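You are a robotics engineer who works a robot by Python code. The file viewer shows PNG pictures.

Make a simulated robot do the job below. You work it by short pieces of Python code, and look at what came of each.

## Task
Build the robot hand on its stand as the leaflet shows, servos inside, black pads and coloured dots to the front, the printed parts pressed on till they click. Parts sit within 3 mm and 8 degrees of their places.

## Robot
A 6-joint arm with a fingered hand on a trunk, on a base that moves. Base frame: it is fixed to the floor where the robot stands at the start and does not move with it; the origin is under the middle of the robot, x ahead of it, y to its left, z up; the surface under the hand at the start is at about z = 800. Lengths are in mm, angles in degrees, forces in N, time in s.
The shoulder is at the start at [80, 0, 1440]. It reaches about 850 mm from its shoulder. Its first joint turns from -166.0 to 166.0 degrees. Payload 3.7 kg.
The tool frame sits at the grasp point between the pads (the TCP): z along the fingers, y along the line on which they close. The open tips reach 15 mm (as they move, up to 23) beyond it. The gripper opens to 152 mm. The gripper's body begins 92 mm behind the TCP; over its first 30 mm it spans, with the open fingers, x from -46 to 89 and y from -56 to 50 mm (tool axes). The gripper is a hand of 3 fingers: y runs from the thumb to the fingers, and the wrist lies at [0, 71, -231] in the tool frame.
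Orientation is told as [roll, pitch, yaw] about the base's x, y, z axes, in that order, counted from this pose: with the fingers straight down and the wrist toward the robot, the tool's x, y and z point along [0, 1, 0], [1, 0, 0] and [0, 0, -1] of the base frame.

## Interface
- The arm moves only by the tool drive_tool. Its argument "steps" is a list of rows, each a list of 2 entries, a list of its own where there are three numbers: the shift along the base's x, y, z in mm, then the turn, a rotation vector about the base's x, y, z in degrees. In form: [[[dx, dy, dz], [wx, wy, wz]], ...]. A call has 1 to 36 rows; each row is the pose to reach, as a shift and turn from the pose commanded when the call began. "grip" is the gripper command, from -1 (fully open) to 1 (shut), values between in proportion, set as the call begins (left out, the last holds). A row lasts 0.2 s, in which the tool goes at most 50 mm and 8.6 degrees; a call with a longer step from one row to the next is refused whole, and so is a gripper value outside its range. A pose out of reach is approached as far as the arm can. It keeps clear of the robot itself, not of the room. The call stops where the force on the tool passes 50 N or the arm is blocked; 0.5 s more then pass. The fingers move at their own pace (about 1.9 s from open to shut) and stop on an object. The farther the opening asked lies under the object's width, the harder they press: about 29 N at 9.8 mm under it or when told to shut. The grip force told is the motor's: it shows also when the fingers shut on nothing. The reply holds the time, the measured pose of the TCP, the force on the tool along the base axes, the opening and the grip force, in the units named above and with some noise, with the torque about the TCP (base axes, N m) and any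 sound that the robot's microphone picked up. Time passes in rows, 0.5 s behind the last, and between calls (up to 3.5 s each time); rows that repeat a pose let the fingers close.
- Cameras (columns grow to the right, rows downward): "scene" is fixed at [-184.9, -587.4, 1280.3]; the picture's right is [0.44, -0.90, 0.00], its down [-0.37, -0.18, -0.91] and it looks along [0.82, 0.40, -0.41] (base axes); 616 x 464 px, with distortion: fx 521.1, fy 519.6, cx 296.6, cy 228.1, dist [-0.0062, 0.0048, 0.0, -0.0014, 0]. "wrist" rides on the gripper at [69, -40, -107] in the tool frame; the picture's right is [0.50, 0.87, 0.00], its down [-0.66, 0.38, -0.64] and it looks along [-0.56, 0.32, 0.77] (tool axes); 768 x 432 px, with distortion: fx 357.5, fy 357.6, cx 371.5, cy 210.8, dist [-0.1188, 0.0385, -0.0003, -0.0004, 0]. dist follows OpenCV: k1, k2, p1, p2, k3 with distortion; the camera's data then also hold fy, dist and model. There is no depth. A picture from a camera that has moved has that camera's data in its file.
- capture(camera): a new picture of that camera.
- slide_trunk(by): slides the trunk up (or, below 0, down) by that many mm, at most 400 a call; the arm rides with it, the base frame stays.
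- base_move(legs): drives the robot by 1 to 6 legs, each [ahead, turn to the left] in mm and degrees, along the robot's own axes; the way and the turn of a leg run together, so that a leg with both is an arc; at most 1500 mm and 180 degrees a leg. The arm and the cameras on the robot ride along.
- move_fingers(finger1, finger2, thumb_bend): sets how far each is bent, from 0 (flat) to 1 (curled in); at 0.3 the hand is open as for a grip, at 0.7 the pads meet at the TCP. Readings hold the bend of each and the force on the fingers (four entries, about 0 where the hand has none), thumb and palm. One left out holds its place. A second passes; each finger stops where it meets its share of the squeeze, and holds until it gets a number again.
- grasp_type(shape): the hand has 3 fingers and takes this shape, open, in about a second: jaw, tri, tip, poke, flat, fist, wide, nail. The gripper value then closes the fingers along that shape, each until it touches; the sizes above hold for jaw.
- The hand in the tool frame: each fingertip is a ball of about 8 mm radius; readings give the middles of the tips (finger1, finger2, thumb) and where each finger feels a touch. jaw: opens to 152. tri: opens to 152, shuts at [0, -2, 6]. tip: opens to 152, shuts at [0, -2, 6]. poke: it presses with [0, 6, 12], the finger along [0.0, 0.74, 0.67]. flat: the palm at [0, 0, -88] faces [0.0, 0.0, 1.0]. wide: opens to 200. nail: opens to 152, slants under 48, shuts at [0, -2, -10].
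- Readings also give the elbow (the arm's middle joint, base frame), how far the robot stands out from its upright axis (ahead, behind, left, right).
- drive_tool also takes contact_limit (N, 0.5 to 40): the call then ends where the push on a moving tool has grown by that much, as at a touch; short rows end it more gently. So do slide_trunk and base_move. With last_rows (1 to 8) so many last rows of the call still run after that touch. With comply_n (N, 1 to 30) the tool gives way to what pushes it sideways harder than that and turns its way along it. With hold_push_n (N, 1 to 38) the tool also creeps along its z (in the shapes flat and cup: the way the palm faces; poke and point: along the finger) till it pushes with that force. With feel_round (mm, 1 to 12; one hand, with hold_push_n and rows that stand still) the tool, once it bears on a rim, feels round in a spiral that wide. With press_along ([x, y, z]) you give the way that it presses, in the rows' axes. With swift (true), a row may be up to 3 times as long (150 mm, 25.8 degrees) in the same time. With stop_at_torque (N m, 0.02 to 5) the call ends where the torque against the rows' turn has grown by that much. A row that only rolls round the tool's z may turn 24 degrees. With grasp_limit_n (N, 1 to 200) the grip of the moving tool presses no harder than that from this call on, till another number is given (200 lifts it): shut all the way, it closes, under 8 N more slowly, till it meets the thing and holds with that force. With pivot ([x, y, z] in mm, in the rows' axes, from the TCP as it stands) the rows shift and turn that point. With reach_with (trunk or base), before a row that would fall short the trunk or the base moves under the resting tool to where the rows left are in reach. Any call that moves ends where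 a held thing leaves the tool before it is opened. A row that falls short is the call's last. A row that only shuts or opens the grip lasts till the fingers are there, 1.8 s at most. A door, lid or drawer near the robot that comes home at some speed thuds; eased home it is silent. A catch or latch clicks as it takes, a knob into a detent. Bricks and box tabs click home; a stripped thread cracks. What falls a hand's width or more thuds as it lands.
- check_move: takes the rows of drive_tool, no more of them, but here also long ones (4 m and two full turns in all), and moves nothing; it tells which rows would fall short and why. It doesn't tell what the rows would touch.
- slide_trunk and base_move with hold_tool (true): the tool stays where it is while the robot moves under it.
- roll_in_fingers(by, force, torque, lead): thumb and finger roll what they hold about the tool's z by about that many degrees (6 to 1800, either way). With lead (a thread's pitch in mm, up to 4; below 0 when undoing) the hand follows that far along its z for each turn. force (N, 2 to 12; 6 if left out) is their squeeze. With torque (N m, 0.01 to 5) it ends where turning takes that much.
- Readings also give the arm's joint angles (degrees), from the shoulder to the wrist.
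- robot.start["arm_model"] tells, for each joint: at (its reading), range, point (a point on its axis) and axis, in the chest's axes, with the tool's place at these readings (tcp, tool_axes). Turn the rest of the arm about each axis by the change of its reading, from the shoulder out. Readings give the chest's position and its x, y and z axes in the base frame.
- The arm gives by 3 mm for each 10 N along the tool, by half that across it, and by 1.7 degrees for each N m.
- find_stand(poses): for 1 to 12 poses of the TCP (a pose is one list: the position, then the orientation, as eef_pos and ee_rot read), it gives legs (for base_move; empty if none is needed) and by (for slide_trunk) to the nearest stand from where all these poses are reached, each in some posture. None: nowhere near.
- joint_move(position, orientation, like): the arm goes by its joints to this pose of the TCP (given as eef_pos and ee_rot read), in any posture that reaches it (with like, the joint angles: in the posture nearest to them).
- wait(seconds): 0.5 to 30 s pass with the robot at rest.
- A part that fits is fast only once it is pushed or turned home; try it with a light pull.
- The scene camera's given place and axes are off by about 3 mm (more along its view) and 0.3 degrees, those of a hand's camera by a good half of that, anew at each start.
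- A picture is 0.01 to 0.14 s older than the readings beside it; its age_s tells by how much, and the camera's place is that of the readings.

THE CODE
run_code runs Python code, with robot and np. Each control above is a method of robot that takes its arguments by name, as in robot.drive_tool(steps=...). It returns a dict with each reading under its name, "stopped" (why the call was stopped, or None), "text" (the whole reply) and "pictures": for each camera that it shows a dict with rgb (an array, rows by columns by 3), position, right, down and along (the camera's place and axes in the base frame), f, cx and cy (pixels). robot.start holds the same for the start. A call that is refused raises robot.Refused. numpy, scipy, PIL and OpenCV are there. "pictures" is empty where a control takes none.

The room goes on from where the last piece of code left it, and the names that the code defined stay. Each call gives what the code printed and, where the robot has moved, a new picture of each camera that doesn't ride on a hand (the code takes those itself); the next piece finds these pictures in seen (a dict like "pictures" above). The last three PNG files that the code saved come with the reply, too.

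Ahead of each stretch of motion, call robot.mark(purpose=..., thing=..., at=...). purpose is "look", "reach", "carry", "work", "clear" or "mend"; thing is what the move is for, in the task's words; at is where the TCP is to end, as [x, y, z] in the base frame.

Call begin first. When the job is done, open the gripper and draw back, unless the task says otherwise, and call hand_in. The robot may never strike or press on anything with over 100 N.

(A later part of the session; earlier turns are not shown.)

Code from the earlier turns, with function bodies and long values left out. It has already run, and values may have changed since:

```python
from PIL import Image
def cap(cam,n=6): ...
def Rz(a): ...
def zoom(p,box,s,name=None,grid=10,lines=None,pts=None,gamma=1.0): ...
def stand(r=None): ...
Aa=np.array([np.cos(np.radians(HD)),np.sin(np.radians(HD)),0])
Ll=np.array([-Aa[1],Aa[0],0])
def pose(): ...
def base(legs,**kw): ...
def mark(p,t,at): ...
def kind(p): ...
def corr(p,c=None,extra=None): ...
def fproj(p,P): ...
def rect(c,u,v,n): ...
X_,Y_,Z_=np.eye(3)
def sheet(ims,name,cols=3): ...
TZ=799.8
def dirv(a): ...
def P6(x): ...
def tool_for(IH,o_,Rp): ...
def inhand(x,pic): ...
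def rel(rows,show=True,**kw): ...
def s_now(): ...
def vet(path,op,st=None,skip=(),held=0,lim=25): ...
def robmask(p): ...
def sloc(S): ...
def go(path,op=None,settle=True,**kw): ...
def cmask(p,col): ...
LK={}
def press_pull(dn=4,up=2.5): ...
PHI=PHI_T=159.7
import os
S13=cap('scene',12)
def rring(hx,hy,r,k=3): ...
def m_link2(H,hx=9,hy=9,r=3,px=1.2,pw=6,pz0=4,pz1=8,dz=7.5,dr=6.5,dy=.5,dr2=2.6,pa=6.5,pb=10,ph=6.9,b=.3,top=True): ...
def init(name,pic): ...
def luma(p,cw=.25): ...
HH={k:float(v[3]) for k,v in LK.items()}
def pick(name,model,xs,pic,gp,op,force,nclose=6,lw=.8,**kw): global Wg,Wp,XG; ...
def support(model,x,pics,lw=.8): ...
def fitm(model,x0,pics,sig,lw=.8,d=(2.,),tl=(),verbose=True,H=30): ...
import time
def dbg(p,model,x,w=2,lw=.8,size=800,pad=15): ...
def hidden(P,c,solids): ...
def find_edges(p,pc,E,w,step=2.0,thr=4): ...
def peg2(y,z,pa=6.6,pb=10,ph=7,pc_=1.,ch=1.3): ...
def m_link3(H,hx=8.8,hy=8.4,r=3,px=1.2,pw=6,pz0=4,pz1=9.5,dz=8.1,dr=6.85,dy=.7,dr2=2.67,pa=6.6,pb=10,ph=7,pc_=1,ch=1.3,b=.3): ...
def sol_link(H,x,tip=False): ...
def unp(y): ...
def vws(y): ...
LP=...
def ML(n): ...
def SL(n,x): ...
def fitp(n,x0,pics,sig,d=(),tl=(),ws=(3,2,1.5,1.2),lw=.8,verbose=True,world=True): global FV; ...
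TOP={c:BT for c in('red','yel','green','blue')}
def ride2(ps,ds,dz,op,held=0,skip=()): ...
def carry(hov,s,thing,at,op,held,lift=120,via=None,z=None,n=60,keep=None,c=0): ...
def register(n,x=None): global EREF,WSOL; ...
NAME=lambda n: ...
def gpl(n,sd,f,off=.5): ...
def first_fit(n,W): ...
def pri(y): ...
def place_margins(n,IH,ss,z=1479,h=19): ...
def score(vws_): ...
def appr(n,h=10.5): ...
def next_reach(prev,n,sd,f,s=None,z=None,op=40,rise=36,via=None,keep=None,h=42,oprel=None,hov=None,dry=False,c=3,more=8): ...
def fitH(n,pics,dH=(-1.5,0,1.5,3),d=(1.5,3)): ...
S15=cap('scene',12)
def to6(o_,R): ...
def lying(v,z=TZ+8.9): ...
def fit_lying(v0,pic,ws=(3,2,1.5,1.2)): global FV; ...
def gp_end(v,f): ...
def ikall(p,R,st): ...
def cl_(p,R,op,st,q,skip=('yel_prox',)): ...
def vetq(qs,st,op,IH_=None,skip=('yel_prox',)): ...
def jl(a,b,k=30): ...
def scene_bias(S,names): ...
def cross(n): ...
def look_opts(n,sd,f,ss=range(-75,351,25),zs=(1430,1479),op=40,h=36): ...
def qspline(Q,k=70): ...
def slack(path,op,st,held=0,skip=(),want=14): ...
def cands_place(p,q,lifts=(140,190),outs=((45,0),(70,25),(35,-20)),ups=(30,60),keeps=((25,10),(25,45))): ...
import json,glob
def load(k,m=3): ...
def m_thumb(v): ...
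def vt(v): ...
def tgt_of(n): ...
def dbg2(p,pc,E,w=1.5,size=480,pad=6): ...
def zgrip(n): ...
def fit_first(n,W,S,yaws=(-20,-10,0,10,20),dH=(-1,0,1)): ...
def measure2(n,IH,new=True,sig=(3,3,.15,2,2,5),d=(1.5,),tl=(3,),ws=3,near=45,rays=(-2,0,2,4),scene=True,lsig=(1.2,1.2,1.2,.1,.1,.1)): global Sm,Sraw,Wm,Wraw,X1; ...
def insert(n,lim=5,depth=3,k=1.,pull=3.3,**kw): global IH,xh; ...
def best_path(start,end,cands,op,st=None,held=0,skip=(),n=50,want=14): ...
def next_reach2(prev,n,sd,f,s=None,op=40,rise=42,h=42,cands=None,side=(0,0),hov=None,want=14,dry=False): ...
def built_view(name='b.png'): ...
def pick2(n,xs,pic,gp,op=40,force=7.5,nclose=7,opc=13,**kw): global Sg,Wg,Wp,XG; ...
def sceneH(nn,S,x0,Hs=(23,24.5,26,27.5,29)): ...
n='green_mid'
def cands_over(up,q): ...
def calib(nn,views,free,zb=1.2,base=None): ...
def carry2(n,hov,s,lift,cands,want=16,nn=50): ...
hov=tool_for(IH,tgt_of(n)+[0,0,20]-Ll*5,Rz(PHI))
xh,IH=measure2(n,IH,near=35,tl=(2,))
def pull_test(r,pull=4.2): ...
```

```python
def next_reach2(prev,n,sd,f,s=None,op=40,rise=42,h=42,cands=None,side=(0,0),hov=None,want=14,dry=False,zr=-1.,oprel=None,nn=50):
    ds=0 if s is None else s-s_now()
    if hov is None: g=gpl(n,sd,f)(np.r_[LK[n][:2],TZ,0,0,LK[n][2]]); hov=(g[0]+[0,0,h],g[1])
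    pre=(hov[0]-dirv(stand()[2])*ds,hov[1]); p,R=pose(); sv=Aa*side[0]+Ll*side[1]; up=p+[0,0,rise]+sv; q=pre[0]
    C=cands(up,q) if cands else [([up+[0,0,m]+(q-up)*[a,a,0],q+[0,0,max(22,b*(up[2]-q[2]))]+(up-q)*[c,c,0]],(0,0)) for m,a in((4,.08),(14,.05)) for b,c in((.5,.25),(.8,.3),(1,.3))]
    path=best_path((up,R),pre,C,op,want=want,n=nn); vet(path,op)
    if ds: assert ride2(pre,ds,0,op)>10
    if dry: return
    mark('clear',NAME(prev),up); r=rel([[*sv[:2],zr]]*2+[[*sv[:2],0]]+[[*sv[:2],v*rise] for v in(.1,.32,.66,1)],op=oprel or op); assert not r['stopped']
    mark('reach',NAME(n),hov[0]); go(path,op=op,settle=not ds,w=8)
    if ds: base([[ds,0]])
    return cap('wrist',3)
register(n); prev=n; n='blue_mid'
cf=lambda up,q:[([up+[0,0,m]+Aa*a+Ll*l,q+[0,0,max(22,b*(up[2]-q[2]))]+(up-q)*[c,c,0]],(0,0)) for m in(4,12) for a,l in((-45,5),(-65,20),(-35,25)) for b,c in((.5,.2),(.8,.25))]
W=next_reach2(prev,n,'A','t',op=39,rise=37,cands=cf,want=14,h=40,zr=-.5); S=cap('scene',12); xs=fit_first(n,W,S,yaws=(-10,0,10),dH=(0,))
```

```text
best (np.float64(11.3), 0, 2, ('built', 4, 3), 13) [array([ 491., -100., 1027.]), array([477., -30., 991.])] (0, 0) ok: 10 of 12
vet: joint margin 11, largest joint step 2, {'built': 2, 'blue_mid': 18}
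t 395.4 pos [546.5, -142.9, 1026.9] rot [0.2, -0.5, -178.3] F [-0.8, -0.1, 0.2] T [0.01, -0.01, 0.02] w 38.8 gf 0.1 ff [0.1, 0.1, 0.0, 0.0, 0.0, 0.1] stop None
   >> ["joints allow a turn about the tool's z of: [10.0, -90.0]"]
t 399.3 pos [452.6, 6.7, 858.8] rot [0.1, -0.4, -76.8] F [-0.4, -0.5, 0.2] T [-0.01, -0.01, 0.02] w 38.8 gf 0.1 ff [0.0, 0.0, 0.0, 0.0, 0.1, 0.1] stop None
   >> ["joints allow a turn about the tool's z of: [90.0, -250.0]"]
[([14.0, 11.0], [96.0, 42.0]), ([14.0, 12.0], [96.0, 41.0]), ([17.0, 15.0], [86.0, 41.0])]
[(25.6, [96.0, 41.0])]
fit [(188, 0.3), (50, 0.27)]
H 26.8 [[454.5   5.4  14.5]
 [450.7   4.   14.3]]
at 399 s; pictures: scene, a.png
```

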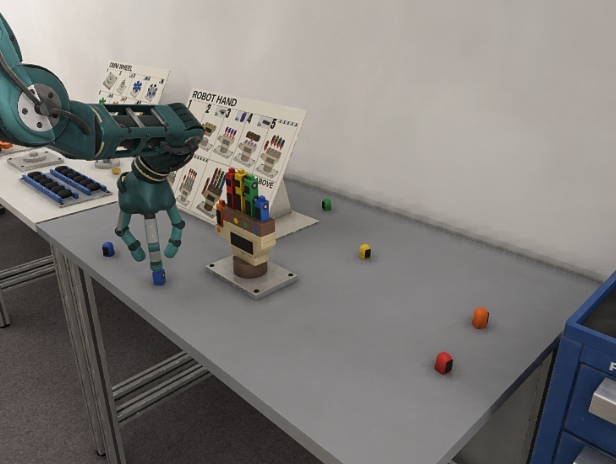

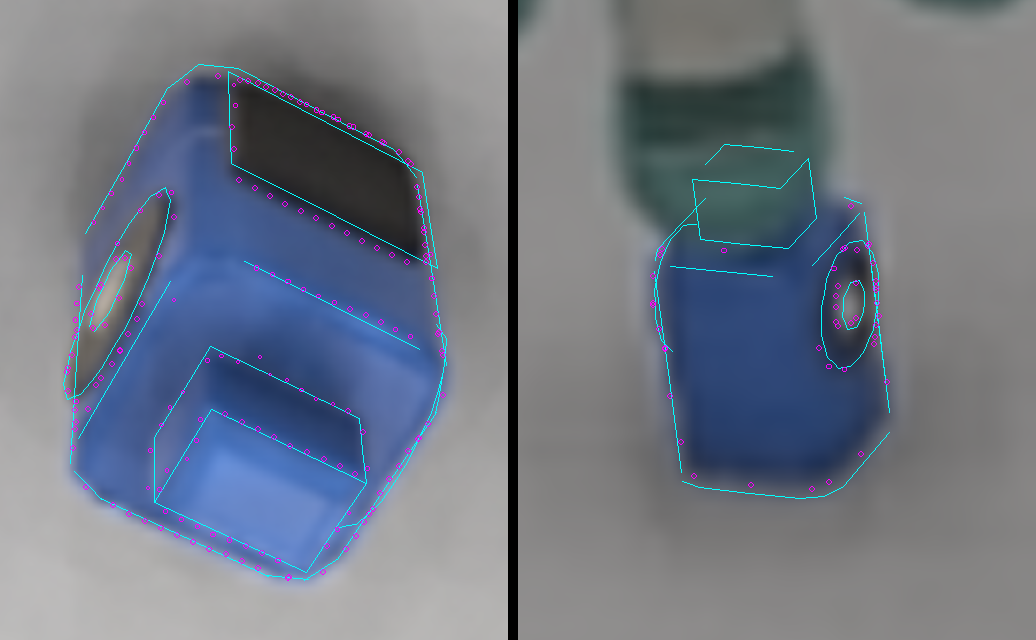

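```python
LP.update(hy=8.7,dy=.6,r=3.1); HH[n]=25.6
def zgrip(n): return 19 if 'tip' in n else HH[n]-(7.5 if 'prox' in n else 5)
IH=pick2(n,xs,W,gpl(n,'A','t',.7),op=39)
hov=place_margins(n,IH,(-85,-60),h=19)
```

```text
vet: joint margin 18, largest joint step 3, {'table': 5}
 scores [104, 102, 102, 89, 84, 47] [452.3   4.8 799.8   0.   -0.   16.1]
shift [ -0.7   0.2 -16.5]
t 403.2 pos [453.6, 5.0, 819.4] rot [0.4, 0.3, -74.0] F [0.4, -0.1, 0.2] T [0.02, 0.0, -0.02] w 20.9 gf 7.5 ff [6.0, 5.9, 0.0, 0.1, 5.8, 0.1] stop None
   >> ['mean force: [0.02, 0.19, 0.0]', 'touch: [[9.9, 3.9, 5.9], [-9.2, 5.8, 5.0], [0.3, -10.9, 4.9]]', "joints allow a turn about the tool's z of: [90.0, -20.0]"]
[[14.1, 7.9, 5.5], [-15.3, 8.4, 5.3], [0.1, -17.0, 4.9]] [0.66, 0.66, 0.65]
 scores [59, 56, 55, 55, 55, 54] [451.5   4.  799.8  -3.    0.6  18.6]
held [-3.3 -0.1 20. ]
now s -59 [ 533.3 -166.1 1001.3] [ 1.8  2.9 67.2]
-85 [9, 16, 11] [-14.4  49.6  30.7 -41.1 -93.3 -74.6]
-60 [14, 10, 6] [ -15.1   40.7   48.8  -41.7 -100.7  -80.3]
at 403 s; pictures: scene, pick.png
```

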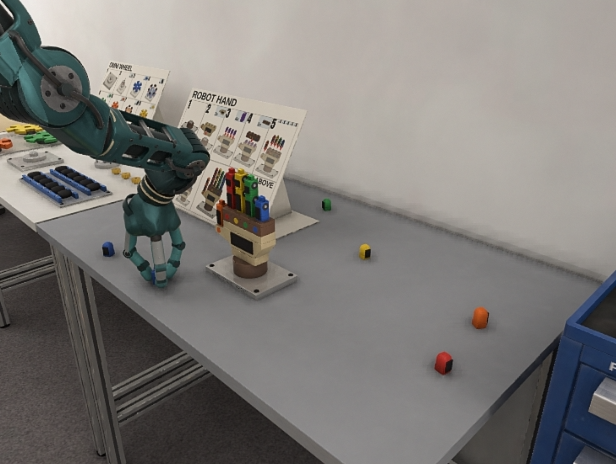

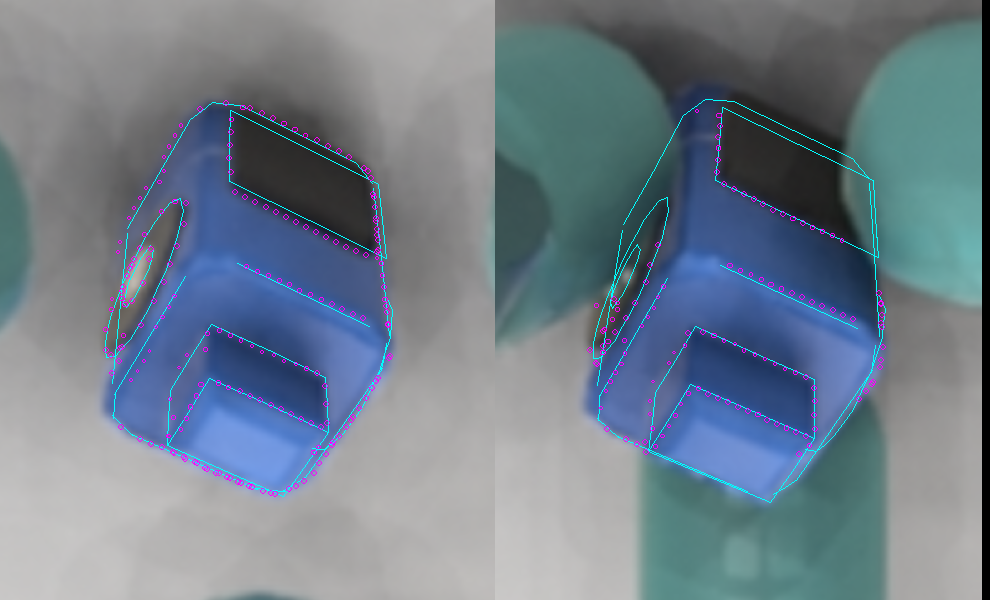

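```python
XG=fitp(n,[452.3,5.3,TZ+1.6,0,0,17],[Wg],(3,3,.1,1.5,1.5,5),d=(1.,2),tl=(2,)); IH=inhand(XG,Wg); print(IH[0])
hov=tool_for(IH,tgt_of(n)+[0,0,20]-Ll*4,Rz(PHI)); p,q=pose()[0],hov[0]
C=[([p+[0,0,L]+Aa*o,q+Aa*a+Ll*l+[0,0,u]],k) for L,o in((110,0),(170,0)) for a,l in((-70,-10),(-60,-35),(-90,10)) for u in(5,25) for k in((25,20),(25,50))]
path=best_path(pose(),hov,C,20,held=IH[0][2],want=16); vet(path,20,held=IH[0][2])
mark('carry',NAME(n),hov[0]-[0,0,20]); go(path,w=7.5)
xh,IH=measure2(n,IH,near=35,tl=(2,4))
```

```text
scores [63, 62, 62, 62, 62, 61] [452.8   6.2 801.4  -0.4  -0.1  16.6]
[-1.4 -1.8 18.5]
best (np.float64(6.8), 3, 10, ('built', 45, 5), 24) [array([454.,   5., 929.]), array([ 464., -155., 1006.])] (25, 20) ok: 16 of 24
vet: joint margin 7, largest joint step 10, {'table': 6, 'built': 3}
t 409.7 pos [533.5, -169.3, 1000.1] rot [0.5, 0.5, 69.0] F [-0.4, 0.3, 0.4] T [0.0, -0.03, -0.01] w 19.2 gf 7.4 ff [6.1, 5.9, 0.0, 0.1, 6.7, 0.0] stop None
   >> ['touch: [[9.3, 4.4, 6.3], [-9.2, 6.3, 5.7], [-0.6, -10.8, 5.0]]', "joints allow a turn about the tool's z of: [60.0, -80.0]"]
fit [(474, 0.41)]
 cam shift [ 0.36  0.23 -0.96 -0.   -0.11  0.24]
 wrist only [ 536.4 -169.7  981.1   -0.2   -1.5  161.1] [ 1.1 -1.6 18.9]
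 along ray [(0.3, 61, 14), (0.0, 61, 14), (-0.2, 60, 13), (-0.2, 60, 14)]
 both       [ 536.4 -169.7  981.1   -0.1   -1.5  161.3]
 off target [ 1.1 -1.6 18.9] yaw 1.6 in hand [-1.  -2.  18.4]
at 410 s; pictures: scene, fit.png
```

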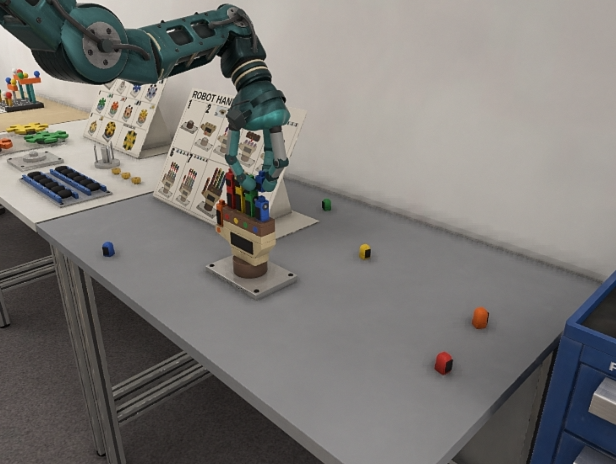

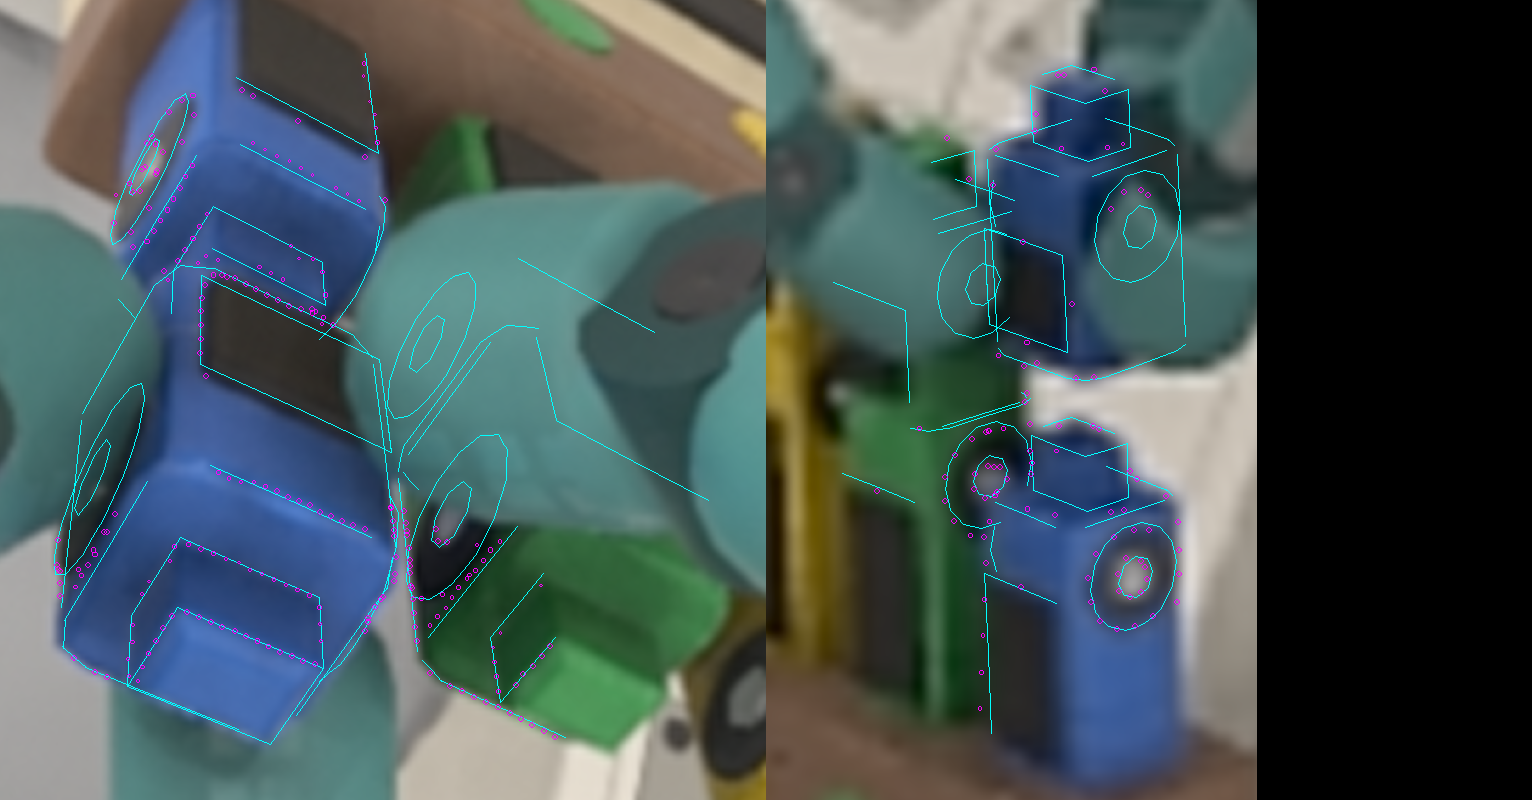

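```python
appr(n); xh,IH=measure2(n,IH,near=35,tl=(2,))
```

```text
vet: joint margin 12, largest joint step 2, {'built': -1}
None [-0.1, 0.1, 0.6]
fit [(469, 0.39)]
 cam shift [ 1.24  1.64 -1.4   0.07 -0.17  0.07]
 wrist only [ 534.6 -168.1  972.9   -0.7    1.2  160.1] [-0.7  0.  10.7]
 along ray [(0.4, 48, 16), (0.3, 49, 16), (0.2, 48, 16), (-0.0, 48, 15)]
 both       [ 534.6 -168.   973.1   -0.6    1.   160.5]
 off target [-0.7  0.1 10.8] yaw 0.8 in hand [-0.6 -2.  18.2]
at 411 s; pictures: scene, fit.png
```

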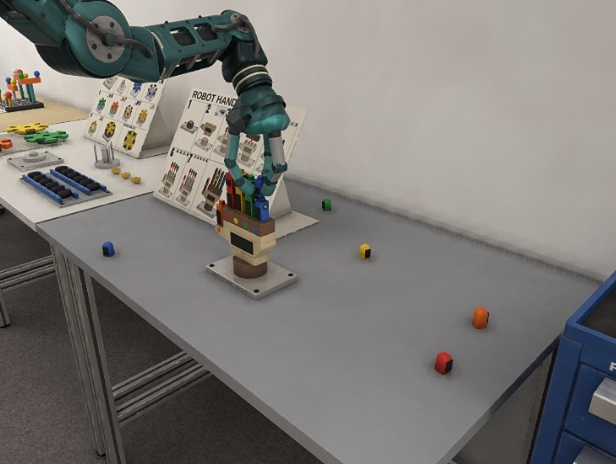

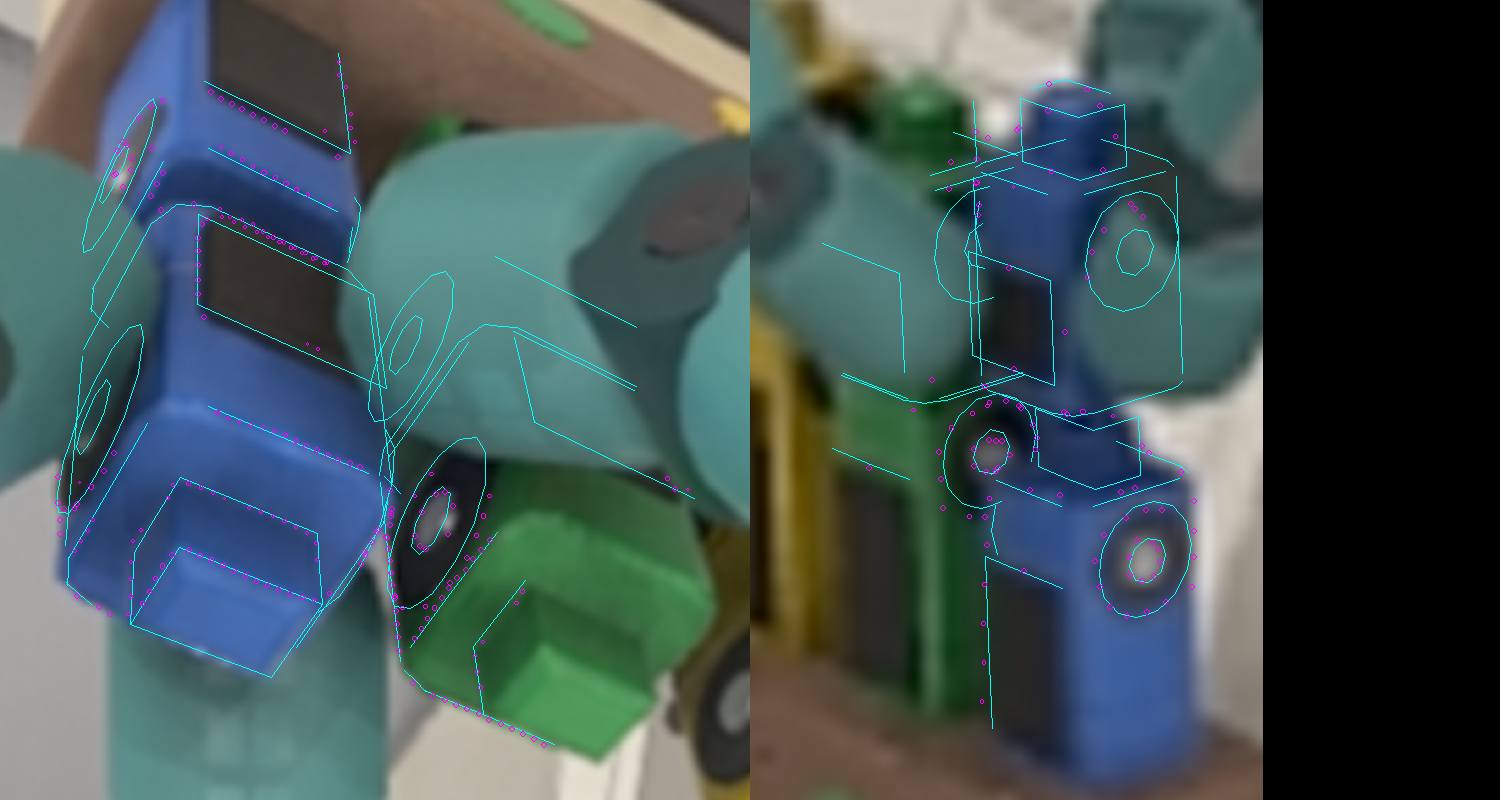

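```python
xh[1]-=.3; print(insert(n,k=.9,near=35,pull=4.5))
```

```text
t 413.8 pos [533.8, -168.3, 981.2] rot [1.9, 0.9, 67.7] F [0.5, -1.1, 1.2] T [0.01, -0.01, -0.01] w 20.5 gf 6.9 ff [6.1, 6.1, 0.0, 0.1, 7.3, 0.0] stop stopped in row 11: the force on the tool changed by as much as was asked; the commanded pose now lies on the row's line, as far along as the tool got
   >> ['touch: [[10.4, 4.5, 5.4], [-8.9, 6.0, 4.6], [0.0, -10.4, 5.0]]', "joints allow a turn about the tool's z of: [30.0, -80.0]", 'heard: snap', "stopped in row 11: the force on the tool changed by as much as was asked; the commanded pose now lies on the row's line, as far along as the tool got"]
below rim by 0.2
t 415.7 pos [533.5, -168.6, 981.7] rot [1.9, 0.9, 67.8] F [0.6, 0.3, -4.0] T [-0.01, -0.01, -0.02] w 19.9 gf 7.7 ff [5.7, 5.4, 0.0, 0.0, 6.3, 0.0] stop None
   >> ['mean force: [1.28, 0.73, -2.52]', 'touch: [[10.7, 4.7, 6.5], [-10.3, 6.2, 5.7], [1.1, -10.3, 4.2]]', "joints allow a turn about the tool's z of: [30.0, -80.0]"]
pull force -2.52 rose 0.5
t 416.8 pos [534.2, -167.0, 982.1] rot [1.9, 0.9, 67.7] F [-0.4, -0.1, -5.1] T [-0.02, -0.04, 0.0] w 20.1 gf 8.0 ff [5.5, 5.0, 0.0, 0.0, 6.3, 0.1] stop None
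   >> ['mean force: [0.34, 0.22, -4.17]', 'touch: [[10.6, 5.4, 5.5], [-9.2, 5.8, 6.4], [-0.4, -9.9, 4.6]]', "joints allow a turn about the tool's z of: [30.0, -80.0]"]
pull force -4.17
fit [(481, 0.38)]
 cam shift [-0.51 -0.03 -1.2   0.27 -0.34  0.26]
 wrist only [ 534.5 -168.2  963.4   -0.2    0.1  160.2] [-0.8 -0.   1.1]
 along ray [(0.4, 51, 9), (-0.4, 55, 12), (-0.8, 53, 12), (-0.9, 52, 12)]
 both       [ 534.7 -167.9  963.     0.4    0.1  160.5]
 off target [-0.6  0.2  0.7] yaw 0.8 in hand [-0.4 -1.6 18.3]
True
at 417 s; pictures: scene, fit.png
```

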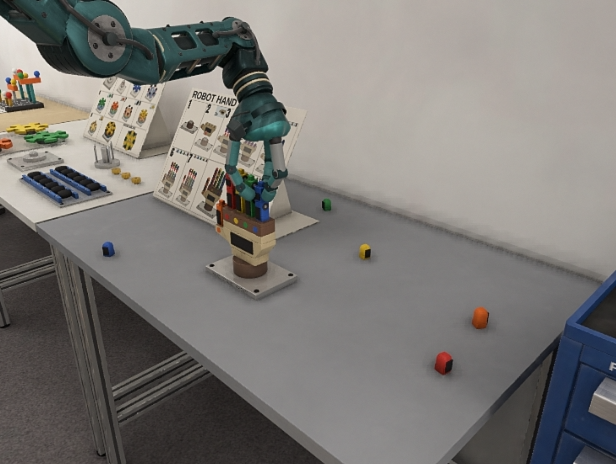

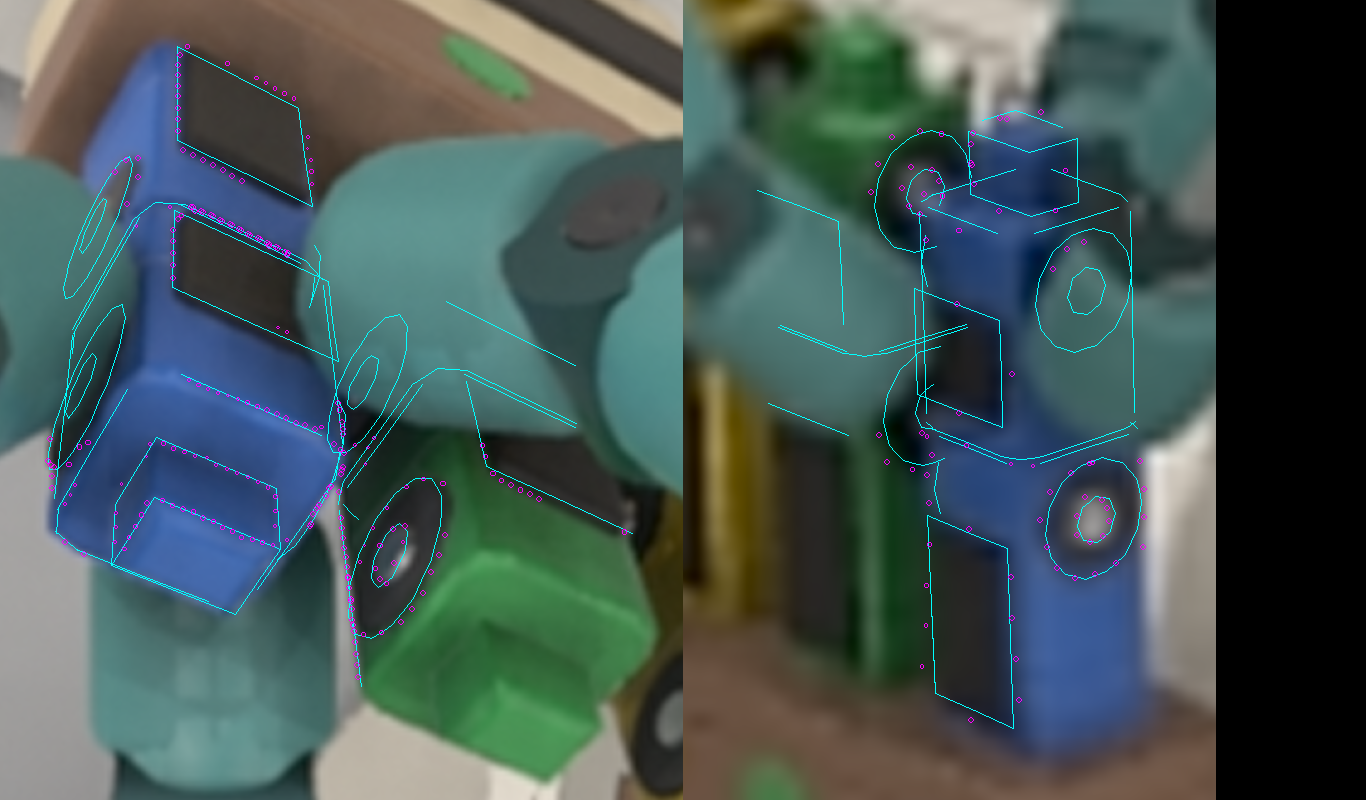

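```python
register(n); print(TOP)
def crops(nn,k=4):
    P=np.r_[LK[nn][:2],TZ+13]; out=[]; last=None
    for f in sorted(glob.glob('pics/*_wrist.json'),key=lambda f:int(os.path.basename(f).split('_')[0])):
        j=json.load(open(f)); c=np.array(j['position'])
        if last is not None and np.linalg.norm(c-last)<6: continue
        last=c; v=P-c; z=v@j['along']
        if z<30: continue
        u=np.array([371.5+357.5*v@j['right']/z,210.8+357.5*v@j['down']/z])
        if not(-60<u[0]<830 and -20<u[1]<450) or np.linalg.norm(v)>520: continue
        i=int(os.path.basename(f).split('_')[0]); p=load(i); u=fproj(corr(p),P[None])[0]; r=int(357*20/np.linalg.norm(v))+2
        if not(r<u[0]<768-r and r<u[1]<432-r): continue
        sl=(slice(int(u[1]-r),int(u[1]+r)),slice(int(u[0]-r),int(u[0]+r))); s=cmask(p,nn.split('_')[0])[sl].sum()*(1-robmask(p)[sl].mean())**4
        out.append((s,i,p,u,r))
    return sorted(out,key=lambda t:-t[0])[:k]
TIPS=['or_tip','red_tip','yel_tip','green_tip','blue_tip']; CR={k:crops(k) for k in TIPS}; ims=[]
for k in TIPS:
    print(k,[(c[1],round(c[0])) for c in CR[k]])
    for s,i,p,u,r in CR[k]: ims.append(zoom(p,(u[0]-r*1.3,u[1]-r*1.3,u[0]+r*1.3,u[1]+r*1.3),300/(2.6*r),None,grid=0,gamma=.8))
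    ims+=[Image.new('RGB',(300,300))]*(4-len(CR[k])); u=fproj(corr(S15),np.r_[LK[k][:2],TZ+13][None])[0]; ims.append(zoom(S15,(u[0]-15,u[1]-15,u[0]+15,u[1]+15),10,None,grid=0,gamma=.8))
sheet(ims,'a.png',5)
```

```text
{'red': np.float64(992.7634641511829), 'yel': np.float64(998.5634641511829), 'green': np.float64(992.7634641511828), 'blue': np.float64(987.8634641511828), 'or': np.float64(923.5)}
or_tip [(1533, 3517), (1528, 2850), (1510, 2265), (213, 1477)]
red_tip [(291, 2690), (287, 2494), (213, 2051), (953, 550)]
yel_tip [(873, 2862), (1106, 2772), (868, 2351), (1510, 2321)]
green_tip [(1083, 489), (374, 314), (1101, 45), (1106, 0)]
blue_tip [(1301, 2127), (781, 1929), (776, 1211), (1324, 1079)]
at 417 s; pictures: a.png
```

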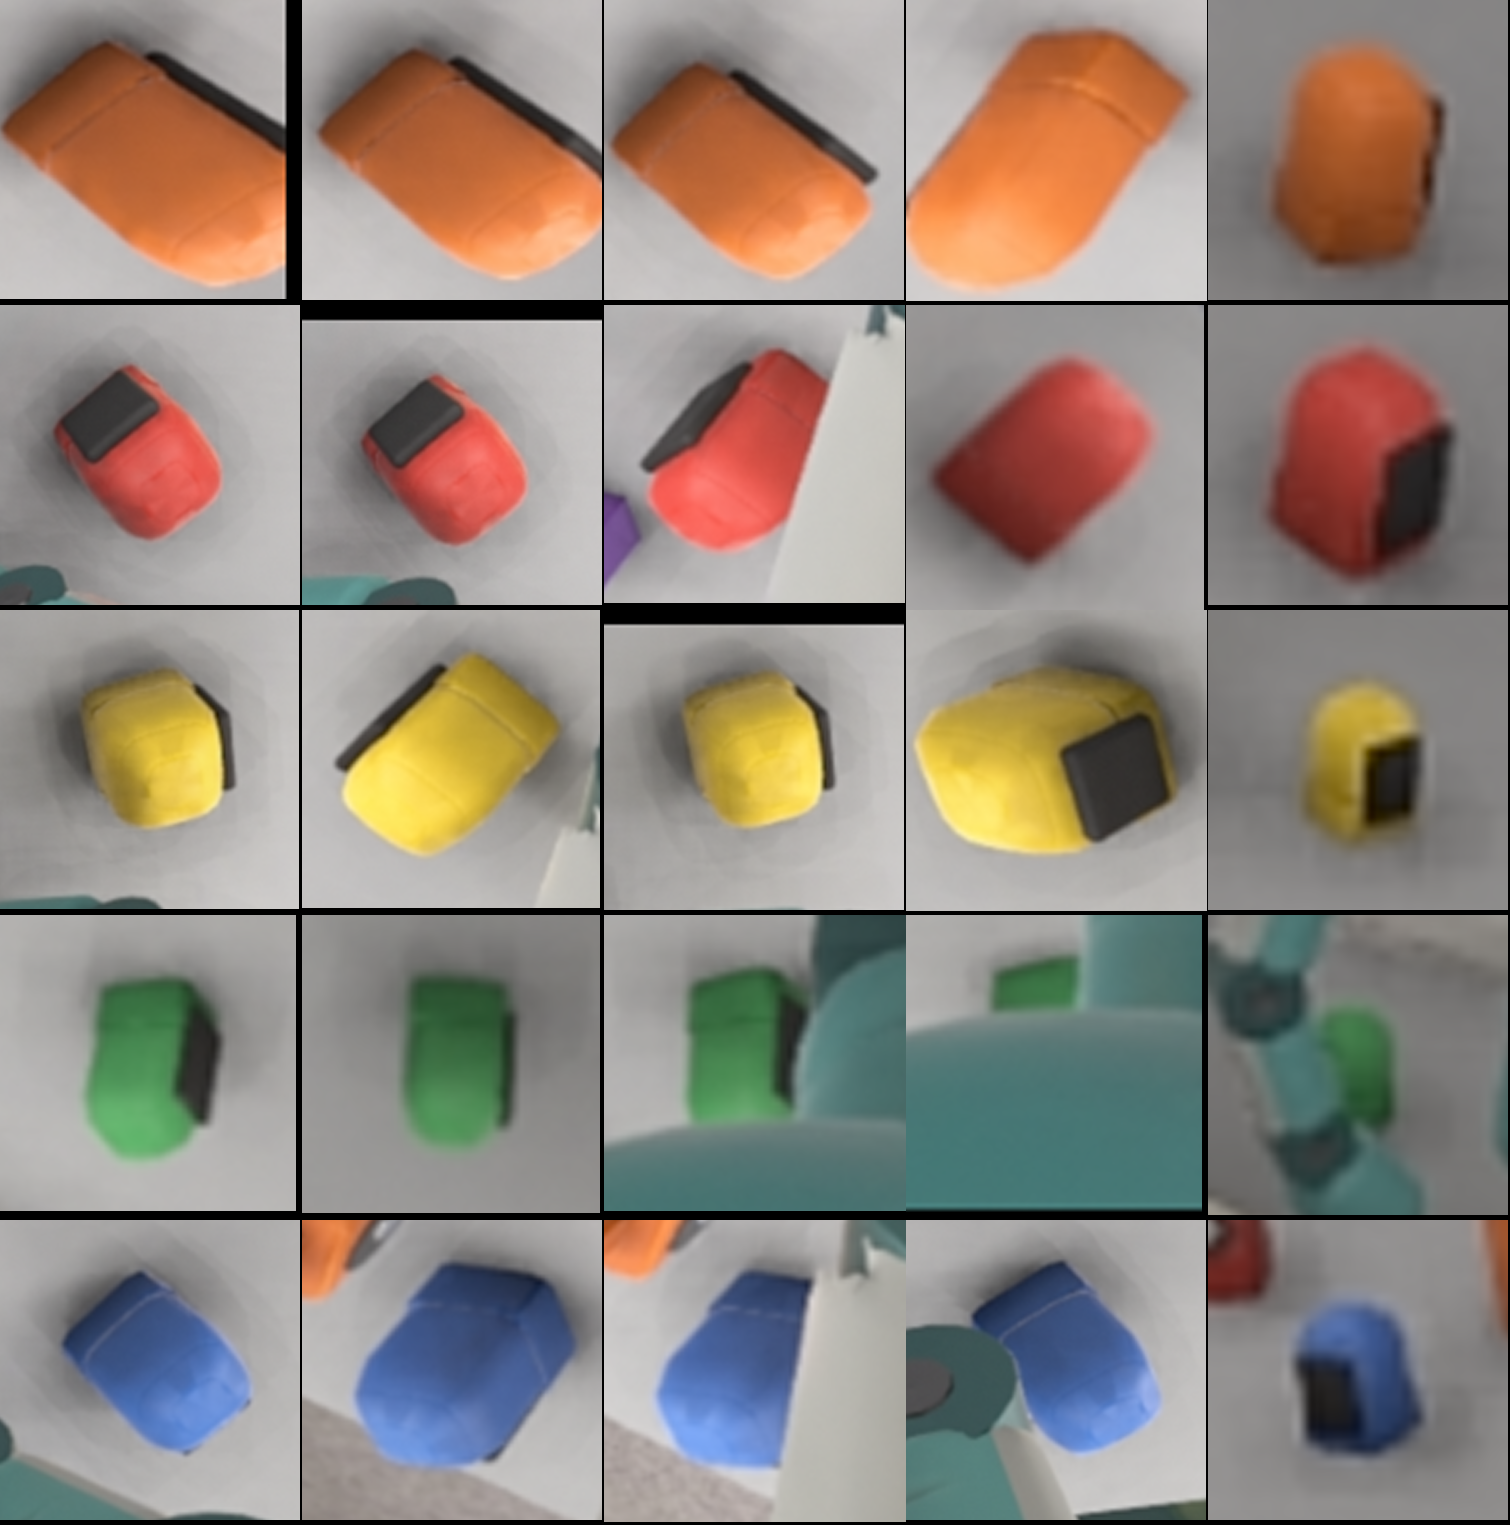

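```python
def m_tip3(H,hx=9,hy=8.8,r0=2.5,r1=4.5,zb=8,d1=9,s1=.96,d2=4.5,s2=.8,d3=1.5,s3=.52,s4=.2,px=1.2,pw=6.7,pz0=5,pz1=7):
    E=[]; V,N=rring(hx,hy,r0); m=len(V)
    for i in range(m):
        a,c=V[i],V[(i+1)%m]; E+=[(np.r_[a,0],np.r_[c,0],N[i],N[i]),(np.r_[a,.7],np.r_[a,zb-.3],2*N[i],2*N[i-1])]
    U=rring(hx,hy,r1,4)[0]; m=len(U); rings=[np.c_[U*s,np.full(m,z)] for z,s in((zb+.5,1),(H-d1,s1),(H-d2,s2),(H-d3,s3),(H,s4))]; FN=[]
    for A,B in zip(rings,rings[1:]):
        f=np.cross(np.roll(A,-1,0)-A,B-A); FN.append(f/np.linalg.norm(f,axis=1,keepdims=True))
    FN.append(np.tile(Z_,(m,1)))
    for k,(A,B) in enumerate(zip(rings,rings[1:])):
        for i in range(m): E+=[(A[i],B[i],2*FN[k][i],2*FN[k][i-1]),(B[i],B[(i+1)%m],2*FN[k][i],2*FN[k+1][i])]
    x=hx+px; z0,z1=pz0,H-pz1
    E+=rect([x,0,(z0+z1)/2],Y_*pw,Z_*(z1-z0)/2,X_)+[([x,s*pw,z0],[x,s*pw,z1],2*X_,2*s*Y_) for s in(1,-1)]+[([x,-pw,z1],[x,pw,z1],2*X_,2*Z_)]
    return E
def sol_link(H,x,tip=False):
    o_,R=P6(x)
    if tip: return [(o_,R,[-7.6,-4.5,0],[7.6,4.5,H-9]),(o_,R,[-4.5,-7.4,0],[4.5,7.4,H-9]),(o_,R,[-6.4,-6.2,0],[6.4,6.2,H-8]),(o_,R,[-4.8,-4.8,0],[4.8,4.8,H-3.5]),(o_,R,[7,-6,6],[9.5,6,H-8])]
    return [(o_,R,[-8.3,-6,0],[8.3,6,H-.6]),(o_,R,[-6,-7.9,0],[6,7.9,H-.6]),(o_,R,[-7.4,-7,0],[7.4,7,H-.6]),(o_,R,[-3,-4.8,H],[3,4.8,H+7.3])]
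TP=dict(hx=9,hy=8.8,r0=2.5,r1=4.5,zb=8,d1=9,s1=.96,d2=4.5,s2=.8,d3=1.5,s3=.52,s4=.2,px=1.2,pw=6.7,pz0=5,pz1=7)
for k in TIPS: HH[k]=27.
HH['or_tip']=29.5
TVW=[(k,c[2]) for k in TIPS for c in CR[k] if c[1] in(1510,1528,213,291,873,1106,1083,374,1301,781) and not(k=='red_tip' and c[1]==213) and not(k=='green_tip' and c[1]==1106)]+[(k,sloc(S13 if k=='green_tip' else S15)) for k in TIPS]
def fit_tip0(k,p,yaws=(-16,0,16)):
    res=[]
    for dy in yaws:
        x=fitp(k,np.r_[LK[k][:2],TZ+(1.2 if kind(p)=='wrist' else 0),0,0,LK[k][2]+dy],[p],(5,5,.1,.05,.05,15),d=(2,4),ws=(4,3,2,1.5),verbose=False); res.append((score(FV)[0],x,FV[0]))
    return max(res,key=lambda r:r[0])
t0=time.time(); RS=[fit_tip0(k,p) for k,p in TVW]; print(time.time()-t0)
for (k,p),r in zip(TVW,RS): print(k,kind(p),round(r[0]),r[1])
sheet([dbg2(*r[2],size=330,pad=5) for r in RS],'a.png',6)
```

```text
67.77213859558105
or_tip wrist 42 [ 566.3 -542.1  801.     0.     0.   -54.4]
or_tip wrist 38 [ 562.9 -542.6  801.    -0.    -0.  -118.4]
or_tip wrist 39 [ 563.8 -542.3  801.    -0.     0.   -46.6]
red_tip wrist 41 [ 433.1 -512.4  801.    -0.     0.  -119.9]
yel_tip wrist 47 [ 711.2 -299.3  801.    -0.    -0.   233.9]
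yel_tip wrist 45 [ 711.3 -298.6  801.     0.    -0.   235.6]
yel_tip wrist 56 [ 712.1 -295.4  801.    -0.     0.   236.6]
green_tip wrist 32 [ 919.7 -129.   801.     0.     0.   143. ]
green_tip wrist 22 [ 917.3 -129.8  801.    -0.     0.   135. ]
blue_tip wrist 31 [500.7 175.3 801.   -0.   -0.  199.2]
blue_tip wrist 38 [500.4 176.  801.   -0.    0.  190.6]
or_tip scene 19 [ 569.8 -540.4  799.8   -0.     0.   -99.6]
red_tip scene 24 [ 434.8 -510.2  799.8   -0.     0.  -123.4]
yel_tip scene 21 [ 715.6 -296.5  799.8   -0.     0.   233.8]
green_tip scene 24 [ 918.4 -127.6  799.8   -0.     0.   146.3]
blue_tip scene 23 [503.2 177.2 799.8  -0.    0.  196.6]
at 417 s; pictures: a.png
```

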